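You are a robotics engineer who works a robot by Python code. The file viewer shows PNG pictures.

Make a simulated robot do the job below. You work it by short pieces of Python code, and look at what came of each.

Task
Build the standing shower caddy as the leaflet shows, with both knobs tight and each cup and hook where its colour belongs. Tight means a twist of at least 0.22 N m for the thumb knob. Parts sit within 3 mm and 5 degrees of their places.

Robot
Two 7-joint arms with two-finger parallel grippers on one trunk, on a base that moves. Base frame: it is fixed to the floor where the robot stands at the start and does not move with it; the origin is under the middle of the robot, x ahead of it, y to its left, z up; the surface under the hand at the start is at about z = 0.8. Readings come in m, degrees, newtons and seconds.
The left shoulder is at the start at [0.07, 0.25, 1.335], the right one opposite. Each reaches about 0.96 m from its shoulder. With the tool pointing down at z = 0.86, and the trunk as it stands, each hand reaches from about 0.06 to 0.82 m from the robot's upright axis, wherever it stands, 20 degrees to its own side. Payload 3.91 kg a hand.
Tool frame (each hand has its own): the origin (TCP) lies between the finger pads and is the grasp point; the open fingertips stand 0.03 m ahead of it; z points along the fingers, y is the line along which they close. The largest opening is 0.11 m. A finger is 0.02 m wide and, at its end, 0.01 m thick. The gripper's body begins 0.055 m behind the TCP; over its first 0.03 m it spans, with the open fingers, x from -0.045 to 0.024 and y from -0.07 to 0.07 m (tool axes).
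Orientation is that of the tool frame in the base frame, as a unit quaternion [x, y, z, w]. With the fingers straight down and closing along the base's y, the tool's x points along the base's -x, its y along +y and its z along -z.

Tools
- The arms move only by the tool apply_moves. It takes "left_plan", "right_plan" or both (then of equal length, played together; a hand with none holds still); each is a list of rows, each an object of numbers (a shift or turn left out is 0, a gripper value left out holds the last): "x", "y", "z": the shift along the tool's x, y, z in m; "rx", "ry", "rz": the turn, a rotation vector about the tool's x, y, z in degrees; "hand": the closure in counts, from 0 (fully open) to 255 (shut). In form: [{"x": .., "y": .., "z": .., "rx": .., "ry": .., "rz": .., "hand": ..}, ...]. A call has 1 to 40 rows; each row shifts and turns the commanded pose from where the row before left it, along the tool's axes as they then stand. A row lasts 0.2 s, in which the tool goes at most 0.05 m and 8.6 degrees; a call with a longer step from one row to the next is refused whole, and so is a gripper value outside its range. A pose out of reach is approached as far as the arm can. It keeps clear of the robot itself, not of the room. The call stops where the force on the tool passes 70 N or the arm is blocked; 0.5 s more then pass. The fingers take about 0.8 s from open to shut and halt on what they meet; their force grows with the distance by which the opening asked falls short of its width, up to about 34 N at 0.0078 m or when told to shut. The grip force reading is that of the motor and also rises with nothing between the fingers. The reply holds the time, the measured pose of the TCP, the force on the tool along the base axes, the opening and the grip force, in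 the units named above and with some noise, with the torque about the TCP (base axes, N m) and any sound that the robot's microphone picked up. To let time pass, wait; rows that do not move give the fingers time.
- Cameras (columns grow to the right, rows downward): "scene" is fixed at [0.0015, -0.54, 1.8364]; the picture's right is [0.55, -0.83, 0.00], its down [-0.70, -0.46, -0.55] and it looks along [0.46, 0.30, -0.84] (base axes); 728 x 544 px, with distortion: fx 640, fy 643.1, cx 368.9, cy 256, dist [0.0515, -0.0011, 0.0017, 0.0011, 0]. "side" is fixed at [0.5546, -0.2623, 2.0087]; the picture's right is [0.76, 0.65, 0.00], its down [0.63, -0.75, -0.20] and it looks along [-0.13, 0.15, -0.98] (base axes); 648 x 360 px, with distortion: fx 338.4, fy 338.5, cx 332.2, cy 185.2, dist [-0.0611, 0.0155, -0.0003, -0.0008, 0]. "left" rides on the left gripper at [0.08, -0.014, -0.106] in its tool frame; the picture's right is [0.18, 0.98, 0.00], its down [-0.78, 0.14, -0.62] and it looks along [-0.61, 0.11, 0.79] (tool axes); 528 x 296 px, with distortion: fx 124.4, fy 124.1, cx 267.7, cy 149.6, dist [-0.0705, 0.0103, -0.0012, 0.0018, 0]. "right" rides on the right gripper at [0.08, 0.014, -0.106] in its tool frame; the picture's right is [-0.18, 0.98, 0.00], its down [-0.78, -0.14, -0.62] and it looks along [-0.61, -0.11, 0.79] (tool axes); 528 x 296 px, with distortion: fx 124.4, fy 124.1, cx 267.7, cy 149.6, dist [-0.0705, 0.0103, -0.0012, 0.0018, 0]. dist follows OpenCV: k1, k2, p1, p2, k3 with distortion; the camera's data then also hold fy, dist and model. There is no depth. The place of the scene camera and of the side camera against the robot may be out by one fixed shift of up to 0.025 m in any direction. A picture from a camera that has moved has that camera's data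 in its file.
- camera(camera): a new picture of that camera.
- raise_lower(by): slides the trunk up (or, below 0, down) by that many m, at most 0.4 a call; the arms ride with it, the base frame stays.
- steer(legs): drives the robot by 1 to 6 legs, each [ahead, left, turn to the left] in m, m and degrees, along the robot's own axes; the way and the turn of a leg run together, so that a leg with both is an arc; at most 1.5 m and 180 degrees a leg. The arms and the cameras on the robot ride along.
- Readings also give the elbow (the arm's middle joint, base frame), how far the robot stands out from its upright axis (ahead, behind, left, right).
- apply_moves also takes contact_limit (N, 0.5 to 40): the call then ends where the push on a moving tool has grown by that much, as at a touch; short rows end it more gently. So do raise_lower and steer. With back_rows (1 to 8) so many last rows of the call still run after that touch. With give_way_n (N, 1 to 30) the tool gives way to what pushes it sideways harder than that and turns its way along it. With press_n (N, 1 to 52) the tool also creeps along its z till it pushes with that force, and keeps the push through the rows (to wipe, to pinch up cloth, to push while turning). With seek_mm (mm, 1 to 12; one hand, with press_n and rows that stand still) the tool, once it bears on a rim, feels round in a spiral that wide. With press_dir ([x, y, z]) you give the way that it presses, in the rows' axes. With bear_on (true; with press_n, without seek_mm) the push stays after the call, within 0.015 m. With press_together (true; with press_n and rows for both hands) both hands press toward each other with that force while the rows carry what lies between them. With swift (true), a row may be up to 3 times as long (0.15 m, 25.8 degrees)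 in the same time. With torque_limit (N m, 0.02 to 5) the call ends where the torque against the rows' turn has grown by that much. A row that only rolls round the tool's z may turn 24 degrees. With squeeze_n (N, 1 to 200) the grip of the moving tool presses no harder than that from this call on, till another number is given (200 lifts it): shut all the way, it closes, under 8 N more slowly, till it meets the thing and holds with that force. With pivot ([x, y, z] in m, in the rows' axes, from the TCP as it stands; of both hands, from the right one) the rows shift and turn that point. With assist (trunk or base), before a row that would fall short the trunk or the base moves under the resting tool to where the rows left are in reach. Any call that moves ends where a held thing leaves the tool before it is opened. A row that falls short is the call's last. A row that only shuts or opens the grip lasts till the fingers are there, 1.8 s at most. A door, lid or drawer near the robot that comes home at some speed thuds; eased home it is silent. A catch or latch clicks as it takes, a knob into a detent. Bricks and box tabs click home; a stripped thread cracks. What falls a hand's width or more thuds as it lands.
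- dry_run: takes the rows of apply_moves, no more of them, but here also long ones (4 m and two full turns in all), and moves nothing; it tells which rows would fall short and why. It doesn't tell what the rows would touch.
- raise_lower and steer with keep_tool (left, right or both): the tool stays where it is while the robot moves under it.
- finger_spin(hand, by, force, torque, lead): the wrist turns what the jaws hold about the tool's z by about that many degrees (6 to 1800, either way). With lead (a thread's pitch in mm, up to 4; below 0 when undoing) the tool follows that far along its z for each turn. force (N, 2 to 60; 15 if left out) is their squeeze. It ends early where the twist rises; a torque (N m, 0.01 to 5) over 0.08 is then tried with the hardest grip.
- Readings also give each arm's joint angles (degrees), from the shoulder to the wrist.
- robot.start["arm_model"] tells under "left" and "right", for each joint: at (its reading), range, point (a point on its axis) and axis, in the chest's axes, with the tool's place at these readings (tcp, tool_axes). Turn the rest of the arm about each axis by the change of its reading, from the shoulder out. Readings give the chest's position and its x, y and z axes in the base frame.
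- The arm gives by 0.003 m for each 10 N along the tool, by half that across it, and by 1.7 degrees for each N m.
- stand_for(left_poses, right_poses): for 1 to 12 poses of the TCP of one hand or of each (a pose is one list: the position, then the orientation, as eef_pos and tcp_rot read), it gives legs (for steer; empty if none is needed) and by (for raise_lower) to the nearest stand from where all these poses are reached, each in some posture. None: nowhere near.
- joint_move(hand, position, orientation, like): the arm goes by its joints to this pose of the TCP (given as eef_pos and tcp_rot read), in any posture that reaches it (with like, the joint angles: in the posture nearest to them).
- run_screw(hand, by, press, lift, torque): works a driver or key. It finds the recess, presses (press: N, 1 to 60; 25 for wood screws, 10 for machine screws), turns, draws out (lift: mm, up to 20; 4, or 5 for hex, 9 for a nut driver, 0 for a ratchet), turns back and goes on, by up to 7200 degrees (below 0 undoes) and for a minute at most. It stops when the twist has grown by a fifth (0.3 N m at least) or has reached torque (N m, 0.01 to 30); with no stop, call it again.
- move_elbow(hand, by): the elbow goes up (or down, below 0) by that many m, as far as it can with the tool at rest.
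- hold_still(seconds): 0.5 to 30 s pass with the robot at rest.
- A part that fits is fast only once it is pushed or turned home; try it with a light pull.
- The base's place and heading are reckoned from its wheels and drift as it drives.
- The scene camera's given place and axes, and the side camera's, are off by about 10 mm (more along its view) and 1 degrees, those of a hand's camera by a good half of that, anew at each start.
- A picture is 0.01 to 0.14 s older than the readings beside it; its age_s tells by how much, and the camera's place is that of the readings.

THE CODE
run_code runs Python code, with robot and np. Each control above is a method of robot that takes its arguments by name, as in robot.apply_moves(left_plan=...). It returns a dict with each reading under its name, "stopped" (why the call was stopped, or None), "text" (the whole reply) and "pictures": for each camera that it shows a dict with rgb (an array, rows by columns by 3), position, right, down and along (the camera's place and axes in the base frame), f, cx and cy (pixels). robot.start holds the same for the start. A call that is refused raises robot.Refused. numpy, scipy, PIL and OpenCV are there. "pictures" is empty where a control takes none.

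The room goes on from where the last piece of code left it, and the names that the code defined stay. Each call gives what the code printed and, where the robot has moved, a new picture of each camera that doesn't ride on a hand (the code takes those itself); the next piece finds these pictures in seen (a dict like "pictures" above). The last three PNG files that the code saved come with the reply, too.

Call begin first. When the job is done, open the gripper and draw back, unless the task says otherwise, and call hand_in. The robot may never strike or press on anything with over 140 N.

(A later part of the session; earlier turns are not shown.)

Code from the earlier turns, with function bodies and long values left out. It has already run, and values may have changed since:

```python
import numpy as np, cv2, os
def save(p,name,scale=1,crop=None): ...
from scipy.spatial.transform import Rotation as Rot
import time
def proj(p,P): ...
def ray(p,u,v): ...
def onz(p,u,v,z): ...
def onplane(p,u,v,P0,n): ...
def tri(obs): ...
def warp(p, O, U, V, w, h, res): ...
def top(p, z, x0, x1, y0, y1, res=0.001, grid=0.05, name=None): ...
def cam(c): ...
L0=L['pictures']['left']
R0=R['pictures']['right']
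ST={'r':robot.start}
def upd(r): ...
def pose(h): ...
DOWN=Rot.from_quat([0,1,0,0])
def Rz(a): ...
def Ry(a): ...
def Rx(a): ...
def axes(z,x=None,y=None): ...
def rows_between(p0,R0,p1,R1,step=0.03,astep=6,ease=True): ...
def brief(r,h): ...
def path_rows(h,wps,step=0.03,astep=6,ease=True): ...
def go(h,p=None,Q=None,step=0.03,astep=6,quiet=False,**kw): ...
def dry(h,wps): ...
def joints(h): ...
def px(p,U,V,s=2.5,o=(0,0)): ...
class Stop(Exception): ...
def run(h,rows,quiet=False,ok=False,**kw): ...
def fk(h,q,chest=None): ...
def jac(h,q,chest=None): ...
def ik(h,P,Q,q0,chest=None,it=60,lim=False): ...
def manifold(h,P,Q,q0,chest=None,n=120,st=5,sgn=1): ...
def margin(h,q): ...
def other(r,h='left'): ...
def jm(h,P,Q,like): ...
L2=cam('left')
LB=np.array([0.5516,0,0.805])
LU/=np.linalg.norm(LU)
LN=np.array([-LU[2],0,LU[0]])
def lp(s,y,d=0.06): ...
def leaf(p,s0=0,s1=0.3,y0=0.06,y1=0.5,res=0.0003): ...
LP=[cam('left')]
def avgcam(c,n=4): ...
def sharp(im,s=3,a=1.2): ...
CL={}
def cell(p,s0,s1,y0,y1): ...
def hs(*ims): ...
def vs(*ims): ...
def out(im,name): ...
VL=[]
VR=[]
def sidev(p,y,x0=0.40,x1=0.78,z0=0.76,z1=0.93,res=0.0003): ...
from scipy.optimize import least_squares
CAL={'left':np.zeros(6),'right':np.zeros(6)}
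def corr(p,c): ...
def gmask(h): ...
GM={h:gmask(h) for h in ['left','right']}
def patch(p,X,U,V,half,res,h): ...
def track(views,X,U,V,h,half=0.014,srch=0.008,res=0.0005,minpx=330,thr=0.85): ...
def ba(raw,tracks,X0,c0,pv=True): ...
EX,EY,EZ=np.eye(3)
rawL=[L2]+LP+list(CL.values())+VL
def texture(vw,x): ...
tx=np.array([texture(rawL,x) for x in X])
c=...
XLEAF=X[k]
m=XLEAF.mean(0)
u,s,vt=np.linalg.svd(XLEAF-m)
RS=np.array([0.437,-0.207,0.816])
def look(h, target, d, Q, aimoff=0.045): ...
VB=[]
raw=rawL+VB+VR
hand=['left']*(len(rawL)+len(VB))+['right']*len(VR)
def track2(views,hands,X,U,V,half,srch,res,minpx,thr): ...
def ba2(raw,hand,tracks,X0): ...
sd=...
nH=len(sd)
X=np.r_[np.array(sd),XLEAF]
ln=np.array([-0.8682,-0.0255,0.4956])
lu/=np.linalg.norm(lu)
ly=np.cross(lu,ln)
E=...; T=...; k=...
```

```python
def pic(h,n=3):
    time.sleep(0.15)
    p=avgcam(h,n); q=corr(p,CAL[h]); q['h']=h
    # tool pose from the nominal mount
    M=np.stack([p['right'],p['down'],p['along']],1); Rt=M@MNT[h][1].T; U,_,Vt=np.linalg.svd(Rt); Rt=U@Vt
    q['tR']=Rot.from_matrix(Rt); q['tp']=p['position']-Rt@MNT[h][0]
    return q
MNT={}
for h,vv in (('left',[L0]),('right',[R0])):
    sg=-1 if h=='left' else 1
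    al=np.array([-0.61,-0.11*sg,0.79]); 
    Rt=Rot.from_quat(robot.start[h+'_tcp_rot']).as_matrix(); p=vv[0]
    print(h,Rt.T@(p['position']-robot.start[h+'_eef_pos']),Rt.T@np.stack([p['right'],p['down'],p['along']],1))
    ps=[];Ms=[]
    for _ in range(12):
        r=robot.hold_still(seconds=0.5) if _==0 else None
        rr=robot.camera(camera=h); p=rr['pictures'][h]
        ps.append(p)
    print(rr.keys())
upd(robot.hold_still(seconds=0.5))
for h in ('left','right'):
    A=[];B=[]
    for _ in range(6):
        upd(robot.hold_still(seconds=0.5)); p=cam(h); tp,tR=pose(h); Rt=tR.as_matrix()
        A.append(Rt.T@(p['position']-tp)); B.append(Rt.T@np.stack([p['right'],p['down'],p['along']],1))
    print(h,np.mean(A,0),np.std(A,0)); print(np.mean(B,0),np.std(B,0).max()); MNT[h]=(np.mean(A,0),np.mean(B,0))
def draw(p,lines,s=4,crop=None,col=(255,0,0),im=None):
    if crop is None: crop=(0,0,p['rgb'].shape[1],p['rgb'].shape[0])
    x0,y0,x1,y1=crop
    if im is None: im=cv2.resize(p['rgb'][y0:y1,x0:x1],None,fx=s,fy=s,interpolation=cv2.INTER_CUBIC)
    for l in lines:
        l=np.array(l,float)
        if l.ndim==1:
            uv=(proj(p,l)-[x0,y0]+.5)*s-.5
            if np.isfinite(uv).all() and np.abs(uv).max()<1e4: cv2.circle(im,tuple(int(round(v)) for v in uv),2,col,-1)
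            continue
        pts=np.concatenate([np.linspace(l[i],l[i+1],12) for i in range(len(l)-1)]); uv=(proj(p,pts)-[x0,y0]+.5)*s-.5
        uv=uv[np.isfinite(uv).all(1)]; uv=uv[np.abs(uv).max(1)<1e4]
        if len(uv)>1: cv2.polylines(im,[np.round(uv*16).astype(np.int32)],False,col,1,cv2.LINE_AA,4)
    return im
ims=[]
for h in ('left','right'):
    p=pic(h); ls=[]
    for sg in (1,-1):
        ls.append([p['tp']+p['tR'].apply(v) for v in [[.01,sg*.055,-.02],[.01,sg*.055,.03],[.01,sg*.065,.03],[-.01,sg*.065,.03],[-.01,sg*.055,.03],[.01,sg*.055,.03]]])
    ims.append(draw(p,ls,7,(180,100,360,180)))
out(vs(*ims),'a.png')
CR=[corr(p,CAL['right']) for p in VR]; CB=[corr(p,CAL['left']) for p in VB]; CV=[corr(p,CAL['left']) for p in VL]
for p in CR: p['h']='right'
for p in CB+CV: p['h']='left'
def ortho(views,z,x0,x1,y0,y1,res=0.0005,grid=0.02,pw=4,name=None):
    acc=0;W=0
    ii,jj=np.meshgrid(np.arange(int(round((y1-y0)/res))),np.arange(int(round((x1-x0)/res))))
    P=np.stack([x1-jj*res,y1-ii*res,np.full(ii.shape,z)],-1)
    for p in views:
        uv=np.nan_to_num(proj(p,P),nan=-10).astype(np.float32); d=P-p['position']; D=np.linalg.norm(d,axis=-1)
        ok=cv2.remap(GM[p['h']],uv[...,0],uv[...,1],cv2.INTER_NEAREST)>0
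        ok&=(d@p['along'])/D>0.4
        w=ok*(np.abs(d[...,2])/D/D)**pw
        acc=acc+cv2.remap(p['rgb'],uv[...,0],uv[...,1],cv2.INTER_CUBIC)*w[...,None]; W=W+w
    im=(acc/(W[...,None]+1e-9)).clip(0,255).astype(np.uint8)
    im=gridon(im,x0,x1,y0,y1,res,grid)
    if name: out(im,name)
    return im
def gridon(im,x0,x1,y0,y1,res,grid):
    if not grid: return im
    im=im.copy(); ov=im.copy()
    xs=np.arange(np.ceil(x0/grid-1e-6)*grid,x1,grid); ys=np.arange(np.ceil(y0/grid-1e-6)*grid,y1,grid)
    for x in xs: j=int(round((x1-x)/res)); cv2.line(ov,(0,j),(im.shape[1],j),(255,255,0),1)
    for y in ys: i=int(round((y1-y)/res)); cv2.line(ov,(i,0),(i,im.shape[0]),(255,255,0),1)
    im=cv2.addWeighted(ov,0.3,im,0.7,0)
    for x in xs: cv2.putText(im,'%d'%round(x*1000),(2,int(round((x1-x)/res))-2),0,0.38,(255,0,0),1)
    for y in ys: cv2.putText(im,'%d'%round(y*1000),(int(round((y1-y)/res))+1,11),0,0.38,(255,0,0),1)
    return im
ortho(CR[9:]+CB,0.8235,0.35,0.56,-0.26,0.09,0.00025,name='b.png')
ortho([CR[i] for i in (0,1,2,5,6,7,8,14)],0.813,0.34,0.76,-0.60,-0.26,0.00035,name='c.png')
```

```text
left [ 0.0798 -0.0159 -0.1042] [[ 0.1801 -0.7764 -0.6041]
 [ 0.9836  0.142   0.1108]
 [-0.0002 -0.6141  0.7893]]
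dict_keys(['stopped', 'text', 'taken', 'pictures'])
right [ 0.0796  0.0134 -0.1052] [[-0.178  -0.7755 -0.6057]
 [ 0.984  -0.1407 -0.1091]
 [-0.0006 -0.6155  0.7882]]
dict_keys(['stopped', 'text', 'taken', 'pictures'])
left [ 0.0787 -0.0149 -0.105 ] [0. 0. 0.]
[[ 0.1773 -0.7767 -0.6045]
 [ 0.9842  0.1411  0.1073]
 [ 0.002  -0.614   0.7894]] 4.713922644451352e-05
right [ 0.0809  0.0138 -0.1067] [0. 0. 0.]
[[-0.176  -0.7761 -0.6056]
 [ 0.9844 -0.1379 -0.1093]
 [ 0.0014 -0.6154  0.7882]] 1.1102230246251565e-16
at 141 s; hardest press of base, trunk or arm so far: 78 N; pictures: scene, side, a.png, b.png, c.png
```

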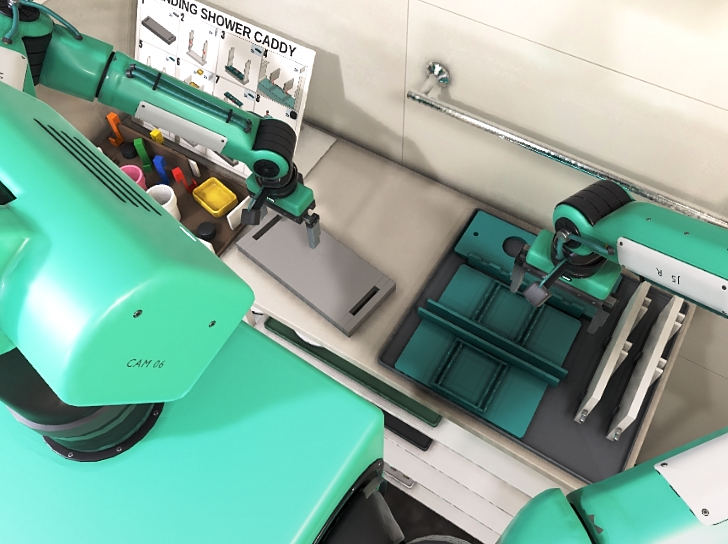

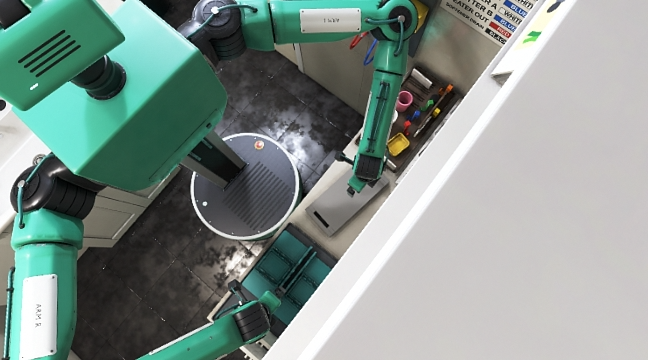

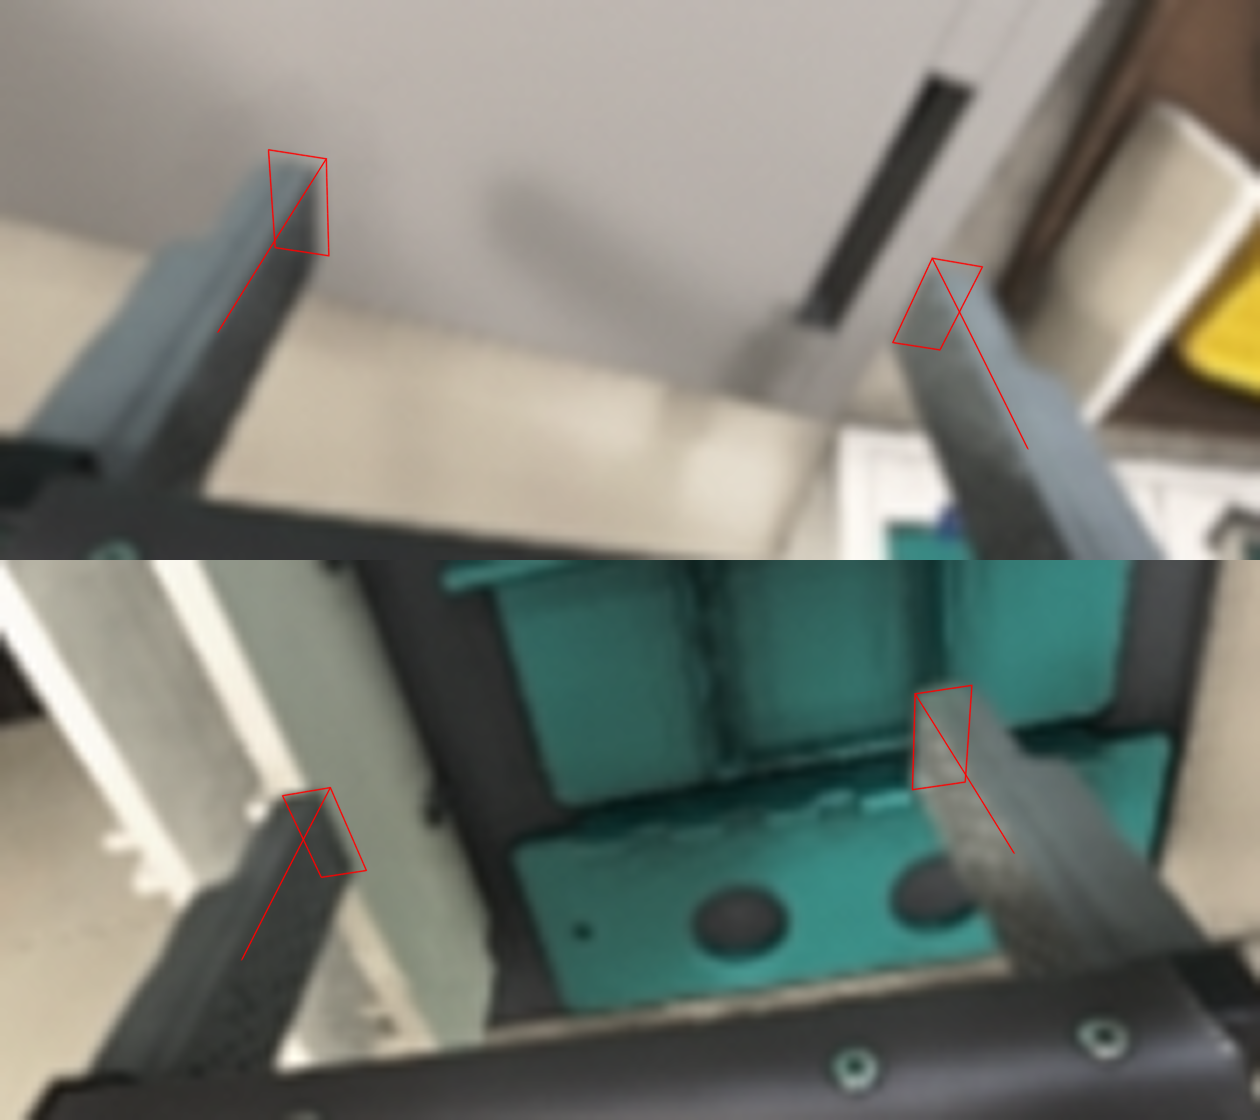

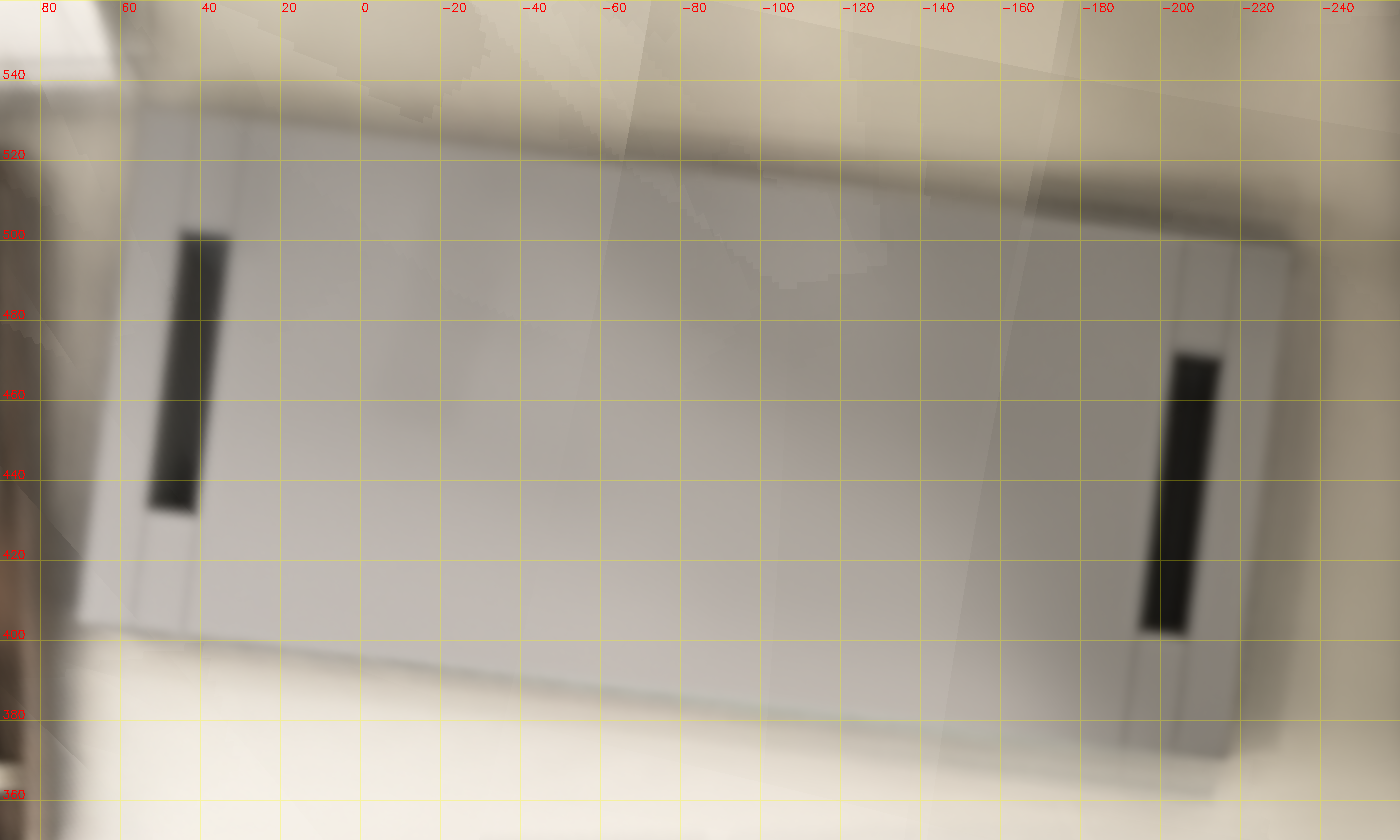

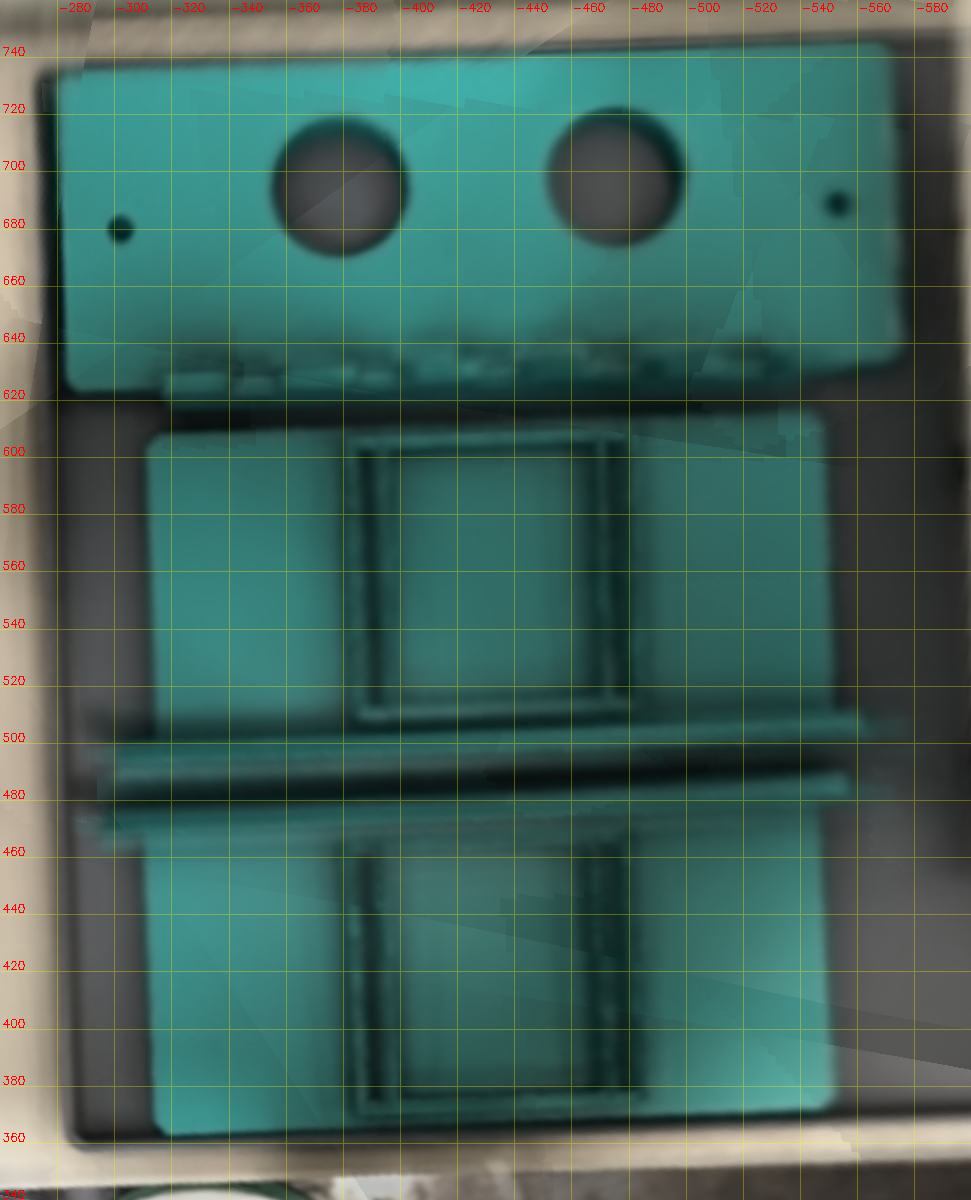

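```python
def orth(M):
    U,_,Vt=np.linalg.svd(np.array(M,float)); return U@Vt
MNT={'left':(np.array([0.08,-0.014,-0.106]),orth([[0.178,-0.776,-0.605],[0.984,0.1405,0.109],[0,-0.6148,0.7887]])),
     'right':(np.array([0.08,0.014,-0.106]),orth([[-0.178,-0.776,-0.605],[0.984,-0.1405,-0.109],[0,-0.6148,0.7887]]))}
MLOG={'left':[],'right':[]}
def pose(h):
    p=cam(h); M=np.stack([p['right'],p['down'],p['along']],1); Rt=orth(M@MNT[h][1].T); tp=p['position']-Rt@MNT[h][0]
    r=ST['r']; rp=np.array(r[h+'_eef_pos']); rR=Rot.from_quat(r[h+'_tcp_rot'])
    MLOG[h].append(np.r_[Rt.T@(rp-tp),(Rot.from_matrix(Rt).inv()*rR).as_rotvec()])
    return tp,Rot.from_matrix(Rt)
go('left',[0.42,0.16,1.08],DOWN,quiet=True)
SV=[]
for P,Q in [([0.46,-0.60,0.99],DOWN),([0.56,-0.62,0.98],DOWN),([0.60,-0.66,0.98],Ry(-25)*DOWN),([0.60,-0.58,0.98],Ry(-25)*DOWN),([0.50,-0.50,0.98],DOWN),([0.54,-0.47,0.88],DOWN),([0.44,-0.47,0.88],DOWN)]:
    go('right',P,Q,quiet=True); SV.append(pic('right'))
print(np.array(MLOG['right'])*1000)
ims=[top(p,0.916,0.42,0.76,-0.69,-0.56,0.0003,0.02) for p in SV[:4]]
out(hs(*ims),'a.png')
out(vs(*[sidev(p,-0.592,0.40,0.78,0.79,0.94) for p in SV[-2:]]),'b.png')
```

```text
[[ 0.4474  0.3643 -0.4652 -1.2867 -0.4878 -0.0805]
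 [ 1.7851  0.1606 -0.188  -1.4148  1.7258 -1.8559]
 [-0.1926 -1.2524  0.1758 -1.5363  2.8996 -1.1696]
 [-1.2165 -0.2545 -0.0736  0.7243 -1.085  -1.6119]
 [-0.4535 -1.2738 -0.3898 -1.0714 -0.3951 -1.8276]
 [ 0.8327 -0.7235  0.379   1.2628  0.475   1.0344]
 [ 1.211   0.881  -0.1406  1.8081 -1.0983 -0.5876]]
at 155 s; hardest press of base, trunk or arm so far: 78 N; pictures: scene, side, a.png, b.png
```

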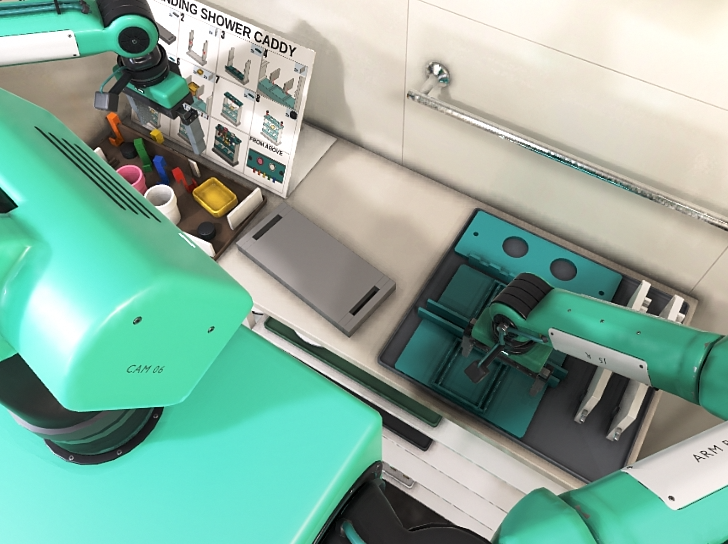

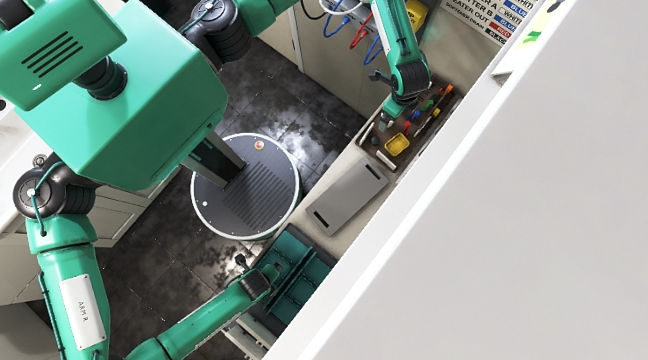

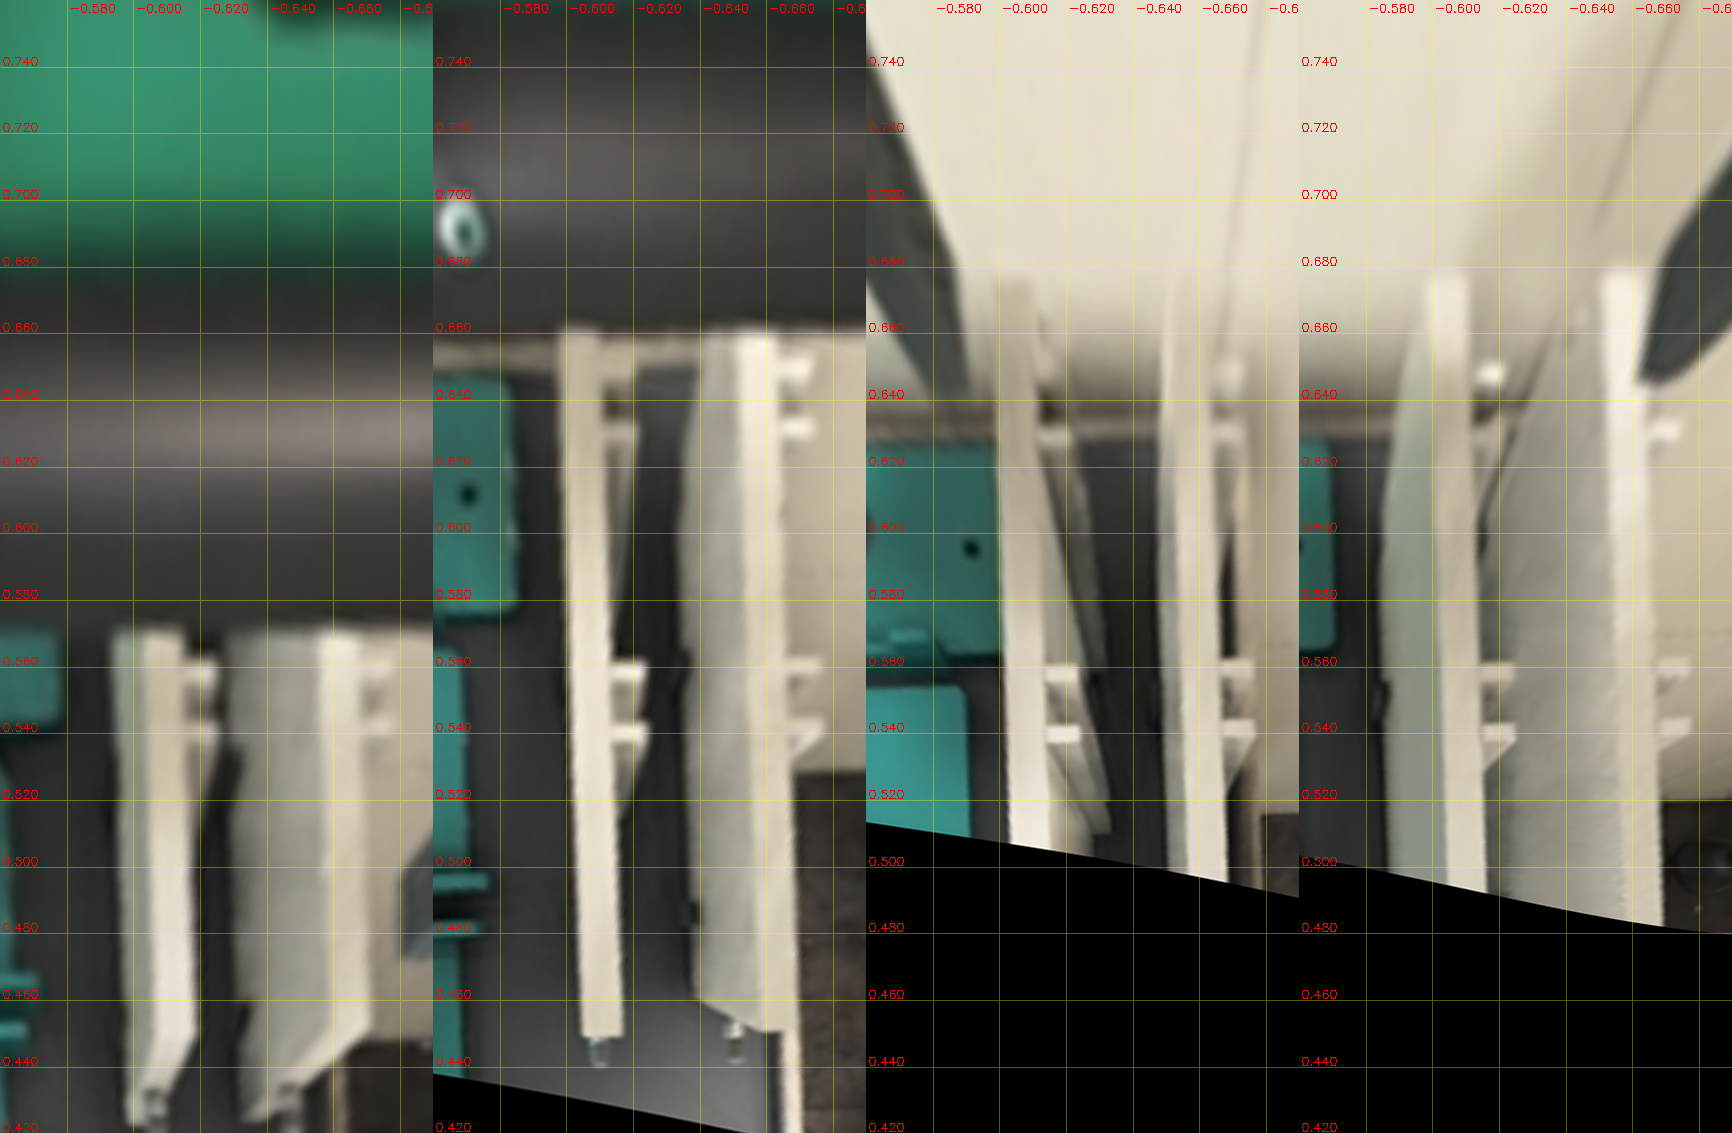

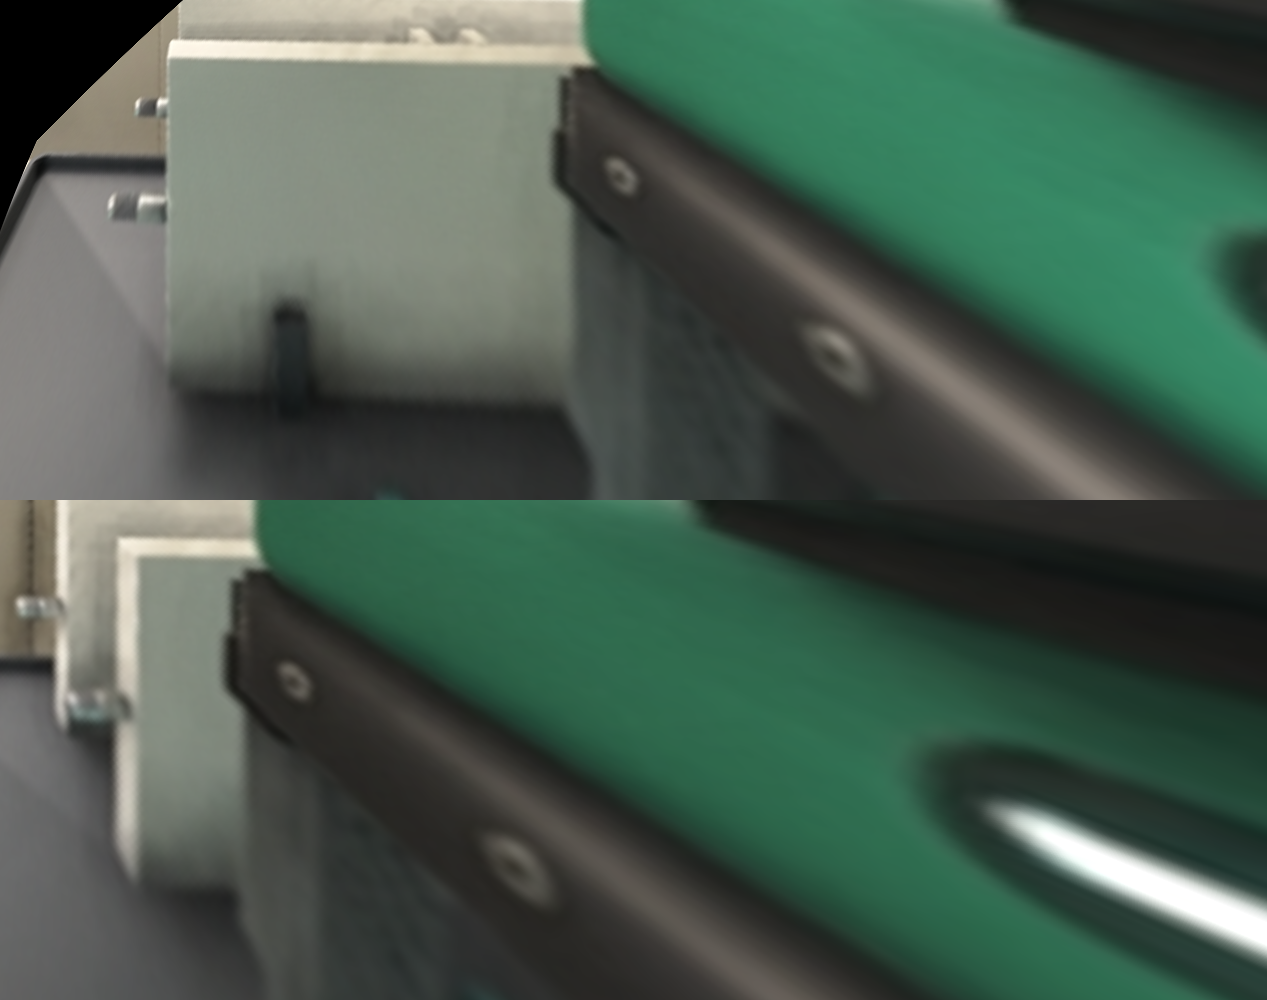

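```python
p=SV[0]
for U,V in [(390,605),(985,590),(410,640),(960,640),(450,505),(905,462),(445,480),(905,410)]:
    d=p['tR'].inv().apply(ray(*px(p,U,V))); o=p['tR'].inv().apply(p['position']-p['tp'])
    print((U,V),[np.round(o+d*(x-o[0])/d[0],3) for x in (0.02,0.03,0.04)])
def pitchQ(th,yaw=0,camup=True):
    t=np.radians(th); Q=axes([np.cos(t),0,-np.sin(t)],x=[0,0,1] if camup else [0,0,-1]); return Rz(yaw)*Q
BYAW=-6.94
G1=np.array([0.465,-0.610,0.882]); Q1=pitchQ(5,1.9)
Qend=Rz(BYAW)*Ry(90)*pitchQ(5)
wps=[([0.40,-0.55,1.0],DOWN),([0.40,-0.55,1.0],Rz(-90)*DOWN),([0.40,-0.58,1.0],Rz(-178)*DOWN),([0.39,-0.612,0.97],pitchQ(40,1.9)),([0.39,-0.612,0.90],Q1),(G1,Q1),(G1+[-0.02,0,0.13],Q1),([0.43,-0.45,1.15],pitchQ(50)),([0.45,-0.3,1.15],Qend),([0.48,0.04,1.08],Qend),([0.48,0.04,1.03],Qend)]
dry('right',wps)
def simpath(h,wps,q0=None,verbose=True):
    q=np.array(ST['r'][h+'_joint angles'] if q0 is None else q0,float); p,M,_,_=fk(h,q); Rr=Rot.from_matrix(M)
    for P,Q in wps:
        P=np.array(P,float); rv=(Rr.inv()*Q).as_rotvec()
        for s in np.linspace(0,1,10)[1:]: q,e=ik(h,p+(P-p)*s,Rr*Rot.from_rotvec(rv*s),q,it=15)
        p,Rr=P,Q; pts=fk(h,q)[2]
        if verbose: print(np.round(q),'elbow',np.round(pts[3],2),'wrist',np.round(pts[5],2),'m',round(margin(h,q)),'e',round(e,3))
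    return q
simpath('right',wps)
```

```text
(390, 605) [array([ 0.02 , -0.055, -0.098]), array([ 0.03 , -0.044, -0.101]), array([ 0.04 , -0.033, -0.103])]
(985, 590) [array([ 0.02 ,  0.054, -0.1  ]), array([ 0.03 ,  0.048, -0.102]), array([ 0.04 ,  0.042, -0.104])]
(410, 640) [array([ 0.02 , -0.046, -0.104]), array([ 0.03 , -0.036, -0.105]), array([ 0.04 , -0.026, -0.107])]
(960, 640) [array([ 0.02 ,  0.047, -0.106]), array([ 0.03 ,  0.042, -0.107]), array([ 0.04 ,  0.037, -0.108])]
(450, 505) [array([ 0.02 , -0.054, -0.075]), array([ 0.03 , -0.043, -0.082]), array([ 0.04 , -0.032, -0.088])]
(905, 462) [array([ 0.02 ,  0.055, -0.075]), array([ 0.03 ,  0.049, -0.082]), array([ 0.04 ,  0.042, -0.088])]
(445, 480) [array([ 0.02 , -0.06 , -0.067]), array([ 0.03 , -0.048, -0.075]), array([ 0.04 , -0.036, -0.082])]
(905, 410) [array([ 0.02 ,  0.063, -0.061]), array([ 0.03 ,  0.055, -0.07 ]), array([ 0.04 ,  0.048, -0.078])]
right hand would fall short: row 12, 13, 14, 15, 16, 17, 18, 23, 24 (row 12: joint 5 at its end (1 is at the shoulder); short by 0.012 m and 13.0 degrees; no clear posture reaches the last pose from here; it does with the base 0.071 m ahead and 0.071 to the left; it does with the tool turned by [30.0, -4.0, -3.0] degrees about the base axes; with assist the robot looks for a place from which the rows are in reach)
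[  96.   53. -123.  124. -103.   65. -108.] elbow [ 0.28 -0.86  1.35] wrist [ 0.4  -0.55  1.19] m 20 e 0.0
[  91.   55. -116.  124. -104.   69.  -19.] elbow [ 0.27 -0.87  1.33] wrist [ 0.4  -0.55  1.19] m 20 e 0.0
[  87.   60. -111.  123. -105.   71.   64.] elbow [ 0.24 -0.89  1.31] wrist [ 0.4  -0.58  1.19] m 21 e 0.0
[  65.   73. -116.  135. -191.   61.  101.] elbow [ 0.15 -0.93  1.27] wrist [ 0.24 -0.62  1.09] m -27 e 0.0
[  45.   59. -117.  113. -243.   82.  130.] elbow [ 0.17 -0.89  1.17] wrist [ 0.2  -0.62  0.92] m -79 e 0.0
[  48.   54. -115.  104. -238.   76.  133.] elbow [ 0.21 -0.87  1.16] wrist [ 0.28 -0.62  0.9 ] m -74 e 0.0
[  57.   67. -113.  126. -232.   73.  121.] elbow [ 0.17 -0.91  1.23] wrist [ 0.26 -0.62  1.03] m -68 e 0.0
[  83.   45.  -91.  140. -137.   93.   94.] elbow [ 0.32 -0.82  1.3 ] wrist [ 0.31 -0.45  1.3 ] m 4 e 0.0
[ 82.  19. -80. 104. -90.  99.  92.] elbow [ 0.41 -0.66  1.29] wrist [ 0.47 -0.3   1.34] m 16 e 0.0
[ 81. -38. -86.  29. -97.  90.  73.] elbow [ 0.33 -0.29  1.29] wrist [0.5  0.04 1.27] m -15 e 0.0
[ 76. -39. -89.  24. -99.  86.  70.] elbow [ 0.31 -0.28  1.26] wrist [0.5  0.04 1.22] m -16 e 0.0
at 155 s; hardest press of base, trunk or arm so far: 78 N; pictures: scene, side
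```

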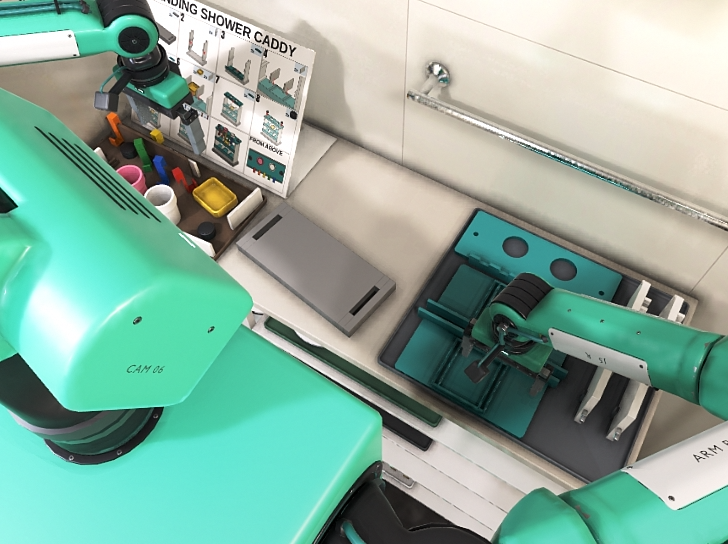

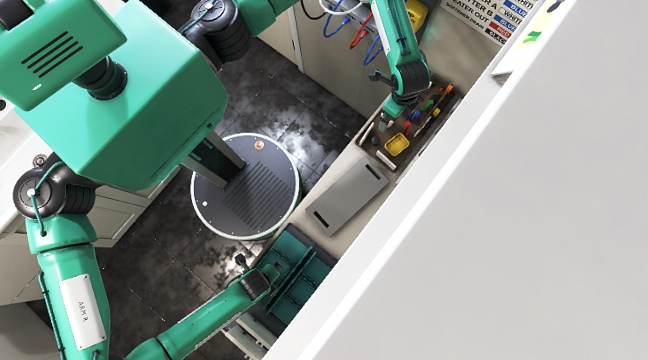

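```python
go('right',[0.44,-0.50,1.10],DOWN); joints('right')
q=np.array(ST['r']['right_joint angles']); qf=q.copy(); qf[4]+=180; qf[5]*=-1; qf[6]+=180
for s in np.linspace(0,1,7): print(np.round(fk('right',q+(qf-q)*s)[0],2),end=' ')
jm('right',[0.44,-0.50,1.10],DOWN,qf)
wps=[([0.40,-0.55,1.02],DOWN),([0.40,-0.55,1.02],Rz(-90)*DOWN),([0.40,-0.58,1.02],Rz(-178)*DOWN),([0.39,-0.612,0.97],pitchQ(40,1.9)),([0.39,-0.612,0.90],Q1),(G1,Q1),(G1+[-0.02,0,0.13],Q1),([0.43,-0.45,1.15],pitchQ(50)),([0.45,-0.3,1.15],Qend)]
simpath('right',wps)
wps2=[([0.40,-0.55,1.02],DOWN),([0.40,-0.55,1.02],Rz(90)*DOWN),([0.40,-0.58,1.02],Rz(178)*DOWN)]+wps[3:]
simpath('right',wps2); dry('right',wps2)
```

```text
right t 157.9 p [ 0.4405 -0.4994  1.099 ] z [ 0.  0. -1.] x [-1.     0.002  0.   ] F [0.3, -0.4, -0.2] T [0.02, 0.03, -0.01] w 0.1101 g 0.0 stop: None
   >> right joints allow a turn about the tool's z of: [280.0, -60.0] | hardest press of base, trunk or arm so far: 78 N | stops so far: 2
right [104.2, 46.8, -114.5, 121.2, -89.0, 72.9, -107.7] elbow [0.3087, -0.8342, 1.3986]
[ 0.44 -0.5   1.1 ] [ 0.39 -0.4   1.14] [ 0.42 -0.33  1.2 ] [ 0.49 -0.33  1.24] [ 0.55 -0.38  1.2 ] [ 0.53 -0.44  1.14] [ 0.44 -0.5   1.1 ] right t 162.5 p [ 0.4398 -0.501   1.1017] z [ 0.002  0.    -1.   ] x [-1.    -0.002 -0.002] F [0.3, -0.6, 1.2] T [0.01, -0.02, 0.04] w 0.1101 g 0.1 stop: None
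   >> hardest press of base, trunk or arm so far: 78 N | stops so far: 2
right [101.4, 47.5, -111.5, 121.3, 89.7, -74.8, 72.2] elbow [0.3077, -0.836, 1.3873]
[  94.   55. -118.  124.   78.  -68.   71.] elbow [ 0.27 -0.87  1.35] wrist [ 0.4  -0.55  1.21] m 20 e 0.0
[  90.   56. -113.  124.   77.  -71.  161.] elbow [ 0.27 -0.87  1.33] wrist [ 0.4  -0.55  1.21] m 11 e 0.0
[  86.   61. -108.  124.   76.  -74.  243.] elbow [ 0.23 -0.89  1.32] wrist [ 0.4  -0.58  1.21] m -71 e 0.0
[  63.   72. -114.  134.  -12.  -61.  281.] elbow [ 0.15 -0.93  1.27] wrist [ 0.24 -0.62  1.09] m -109 e 0.0
[  43.   59. -115.  112.  -64.  -82.  310.] elbow [ 0.17 -0.89  1.17] wrist [ 0.2  -0.62  0.92] m -138 e 0.0
[  46.   54. -113.  103.  -59.  -75.  313.] elbow [ 0.2  -0.87  1.16] wrist [ 0.28 -0.62  0.9 ] m -141 e 0.0
[  54.   67. -111.  125.  -53.  -73.  301.] elbow [ 0.16 -0.91  1.23] wrist [ 0.26 -0.62  1.03] m -129 e 0.0
[ 81.  45. -90. 140.  41. -94. 273.] elbow [ 0.32 -0.82  1.29] wrist [ 0.31 -0.45  1.3 ] m -101 e 0.0
[  80.   19.  -79.  104.   88. -100.  271.] elbow [ 0.41 -0.66  1.28] wrist [ 0.47 -0.3   1.34] m -99 e 0.0
[  94.   55. -118.  124.   78.  -68.   71.] elbow [ 0.27 -0.87  1.35] wrist [ 0.4  -0.55  1.21] m 20 e 0.0
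[  99.   53. -124.  124.   79.  -65.  -18.] elbow [ 0.28 -0.86  1.37] wrist [ 0.4  -0.55  1.21] m 20 e 0.0
[ 104.   56. -130.  124.   80.  -62. -110.] elbow [ 0.26 -0.87  1.39] wrist [ 0.4  -0.58  1.21] m 17 e 0.0
[  80.   68. -134.  134.  -13.  -62.  -70.] elbow [ 0.18 -0.92  1.3 ] wrist [ 0.24 -0.62  1.09] m 10 e 0.0
[  55.   54. -132.  112.  -59.  -89.  -45.] elbow [ 0.22 -0.87  1.19] wrist [ 0.2  -0.62  0.92] m 15 e 0.0
[  58.   50. -129.  103.  -53.  -82.  -42.] elbow [ 0.25 -0.85  1.19] wrist [ 0.28 -0.62  0.9 ] m 18 e 0.0
[  69.   63. -129.  125.  -51.  -79.  -54.] elbow [ 0.2  -0.9   1.26] wrist [ 0.26 -0.62  1.03] m 18 e 0.0
[  95.   44. -105.  140.   44.  -86.  -79.] elbow [ 0.33 -0.81  1.36] wrist [ 0.31 -0.45  1.3 ] m 4 e 0.0
[ 92.  20. -92. 104.  96. -88. -89.] elbow [ 0.41 -0.67  1.35] wrist [ 0.47 -0.3   1.34] m 27 e 0.0
every row is in reach
at 162 s; hardest press of base, trunk or arm so far: 78 N; pictures: scene, side
```

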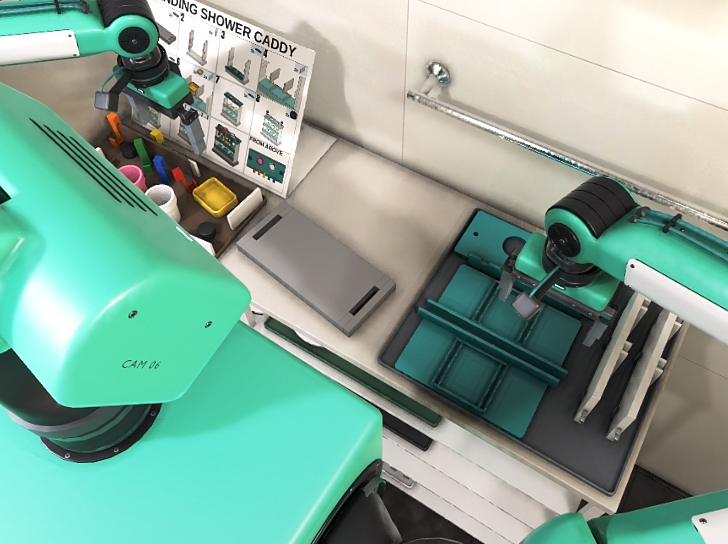

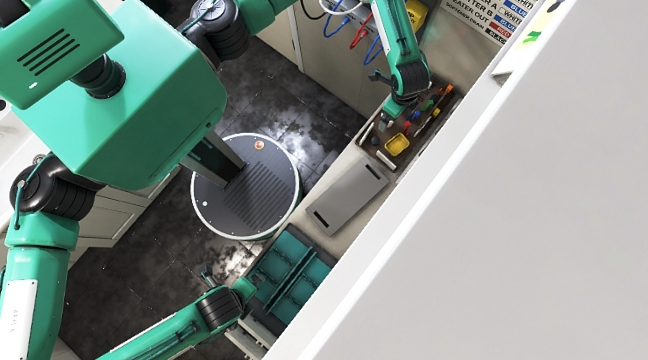

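```python
def cnt(w): return int(round(np.clip(255*(1-w/0.11),0,255)))
def grip(h,w,quiet=False,**kw):
    return run(h,[{'hand':cnt(w)}],quiet=quiet,**kw)
def gowps(h,wps,step=0.03,astep=7,quiet=False,**kw):
    return run(h,path_rows(h,wps,step,astep),quiet,**kw)
def fine(h,P,Q,n=2,tol=0.0004,atol=0.15):
    for i in range(n):
        p,Rr=pose(h); e=np.linalg.norm(p-P); a=np.degrees((Rr.inv()*Q).magnitude())
        if e<tol and a<atol: break
        run(h,rows_between(p,Rr,P,Q,0.01,3)+[{}],quiet=True)
    p,Rr=pose(h); return np.round((p-P)*1000,1),np.round(np.degrees((Rr*Q.inv()).as_rotvec()),2)
grip('right',0.03)
gowps('right',wps2[:4]); joints('right')
go('right',[0.385,-0.613,0.89],Q1); joints('right')
print(fine('right',np.array([0.385,-0.613,0.89]),Q1))
p=pic('right')
# side model: origin at stud root, a = toward tenon, b = across width, n = rail side
def side_lines(O,a,b,n,L=0.228,W=0.11,t=0.0115):
    O,a,b,n=[np.array(v,float) for v in (O,a,b,n)]; ls=[]
    for s in (1,-1):
        ls.append([O+a*u+b*v+n*s*t/2 for u,v in [(0,W/2),(L,W/2),(L,.035),(L+.02,.035),(L+.02,-.035),(L,-.035),(L,-W/2),(0,-W/2),(0,W/2)]])
    ls.append([O,O-a*0.02]); return ls
a1=Rz(1.9).apply(EX); n1=Rz(1.9).apply(-EY)
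ls=side_lines([0.449,-0.6108,0.861],a1,EZ,n1)+side_lines([0.451,-0.664,0.861],a1,EZ,n1)
out(draw(p,ls,4,(120,0,420,200)),'a.png')
```

```text
right t 163.2 p [ 0.4415 -0.5016  1.1001] z [-0.002 -0.002 -1.   ] x [-1.     0.     0.002] F [-1.4, -0.2, 0.1] T [-0.02, 0.02, 0.02] w 0.0306 g 0.0 stop: None
   >> right joints allow a turn about the tool's z of: [100.0, -240.0] | hardest press of base, trunk or arm so far: 78 N | stops so far: 2
right t 173.9 p [ 0.3886 -0.6112  0.9677] z [ 0.765  0.029 -0.643] x [0.643 0.024 0.765] F [-0.2, 0.2, -0.6] T [0.01, 0.01, 0.04] w 0.0306 g 0.0 stop: None
   >> right joints allow a turn about the tool's z of: [360.0, -110.0] | hardest press of base, trunk or arm so far: 78 N | stops so far: 2
right [69.3, 71.3, -122.0, 134.8, -13.3, -61.5, -75.5] elbow [0.1587, -0.9271, 1.2795]
right t 175.8 p [ 0.385  -0.6117  0.8897] z [ 0.996  0.033 -0.086] x [ 0.086 -0.     0.996] F [-0.2, 1.2, 0.3] T [-0.01, 0.01, -0.01] w 0.0306 g 0.0 stop: None
   >> right joints allow a turn about the tool's z of: [220.0, -130.0] | hardest press of base, trunk or arm so far: 78 N | stops so far: 2
right [47.0, 56.9, -123.0, 111.8, -62.6, -86.2, -47.4] elbow [0.1914, -0.88, 1.1701]
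(array([ 1.7,  0.2, -0.2]), array([-0.35, -0.01, -0.13]))
at 177 s; hardest press of base, trunk or arm so far: 78 N; pictures: scene, side, a.png
```

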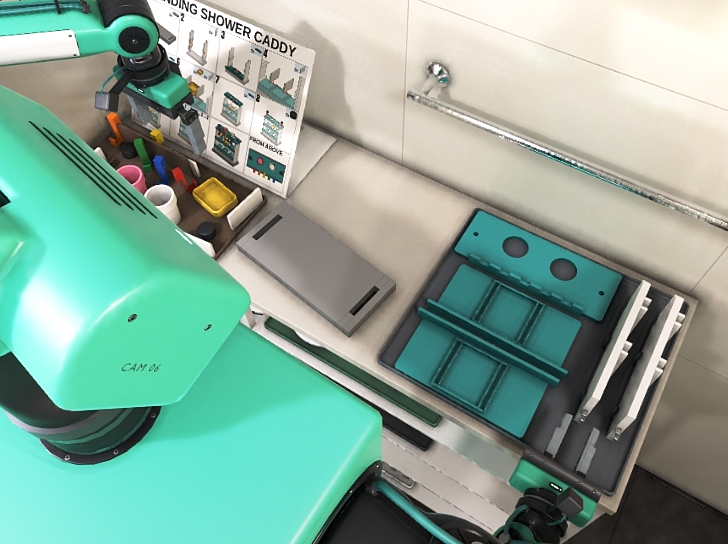

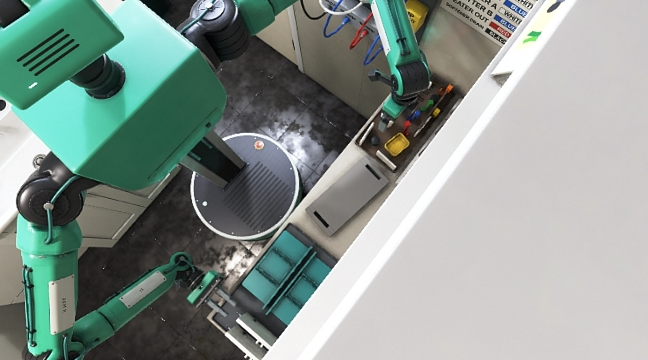

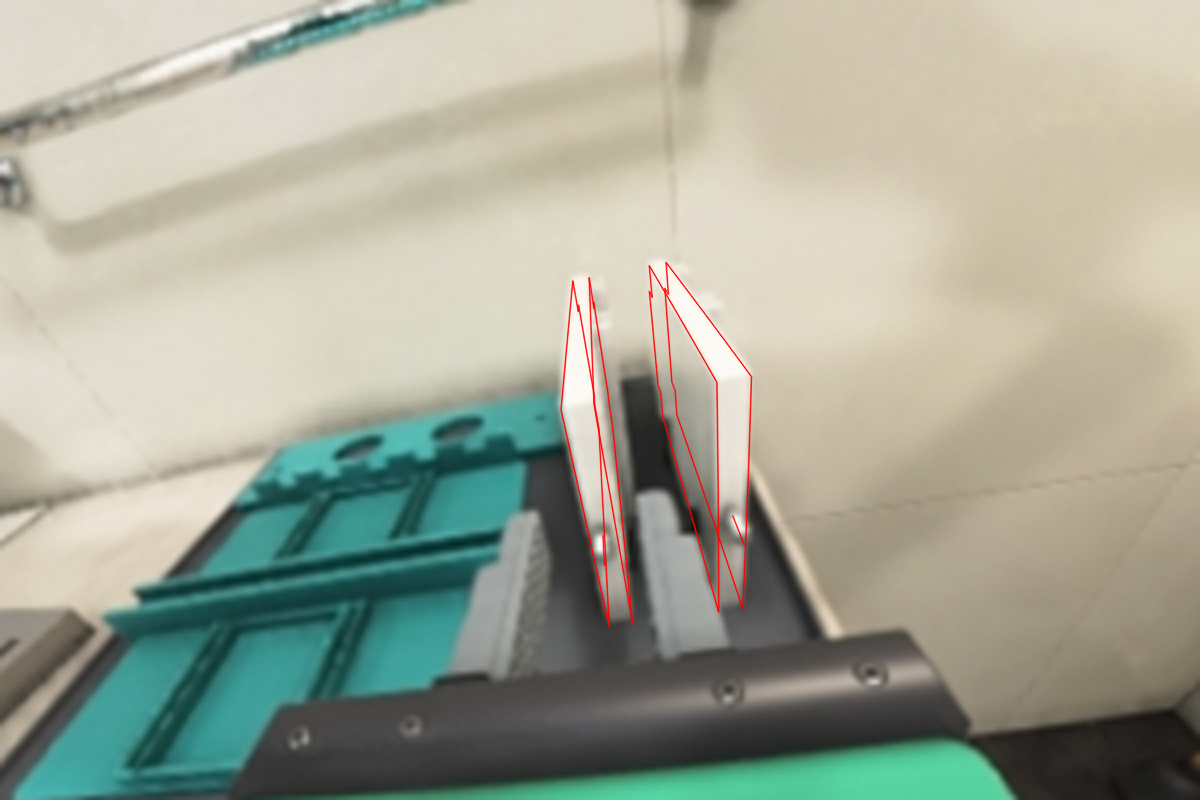

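```python
for i in range(3):
    print(pose('right')[0]); upd(robot.hold_still(seconds=0.5))
G1=np.array([0.468,-0.6102,0.882])
r=go('right',G1,Q1,step=0.01,contact_limit=6)
print(pose('right')[0])
if r['stopped'] is None:
    print(fine('right',G1,Q1))
    r=grip('right',0.0); r=run('right',[{},{},{}])
    p,Rr=pose('right'); print(p)
    r=go('right',p+[0,0,0.045],Rr,step=0.008,contact_limit=15); r=run('right',[{},{},{}])
    out(draw(pic('right'),[],3,(60,0,480,200)),'a.png')
```

```text
[ 0.3867 -0.6128  0.8898]
[ 0.3867 -0.6128  0.8899]
[ 0.3867 -0.6128  0.8899]
right t 182.1 p [ 0.4668 -0.6106  0.8818] z [ 0.996  0.032 -0.081] x [0.08  0.006 0.997] F [-0.1, 0.3, 0.3] T [-0.01, 0.01, -0.03] w 0.0306 g 0.1 stop: None
   >> right joints allow a turn about the tool's z of: [220.0, -130.0] | hardest press of base, trunk or arm so far: 78 N | stops so far: 2
[ 0.4683 -0.6122  0.8805]
(array([ 1.5, -1.5, -2. ]), array([-0.03,  0.41, -0.3 ]))
right t 183.7 p [ 0.4672 -0.61    0.8808] z [ 0.995  0.031 -0.093] x [0.093 0.004 0.996] F [-0.6, 0.5, 0.8] T [0.0, 0.0, 0.05] w 0.0118 g 34.0 stop: None
   >> right joints allow a turn about the tool's z of: [220.0, -130.0] | hardest press of base, trunk or arm so far: 78 N | stops so far: 2
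right t 184.4 p [ 0.4672 -0.61    0.8807] z [ 0.995  0.03  -0.093] x [0.093 0.003 0.996] F [-0.5, 0.9, 0.2] T [0.02, 0.0, 0.06] w 0.0117 g 33.8 stop: None
   >> right joints allow a turn about the tool's z of: [220.0, -130.0] | hardest press of base, trunk or arm so far: 78 N | stops so far: 2
[ 0.4692 -0.611   0.8815]
right t 186.9 p [ 0.4673 -0.6085  0.927 ] z [ 0.995  0.03  -0.093] x [0.093 0.003 0.996] F [-0.1, -0.4, -1.9] T [-0.05, 0.24, -0.01] w 0.0117 g 34.1 stop: None
   >> right joints allow a turn about the tool's z of: [230.0, -130.0] | hardest press of base, trunk or arm so far: 78 N | stops so far: 2
right t 187.7 p [ 0.4673 -0.6096  0.926 ] z [ 0.995  0.03  -0.092] x [0.092 0.003 0.996] F [0.3, 0.1, -1.7] T [-0.02, 0.2, -0.05] w 0.0117 g 33.5 stop: None
   >> right joints allow a turn about the tool's z of: [230.0, -130.0] | hardest press of base, trunk or arm so far: 78 N | stops so far: 2
at 188 s; hardest press of base, trunk or arm so far: 78 N; pictures: scene, side, a.png
```

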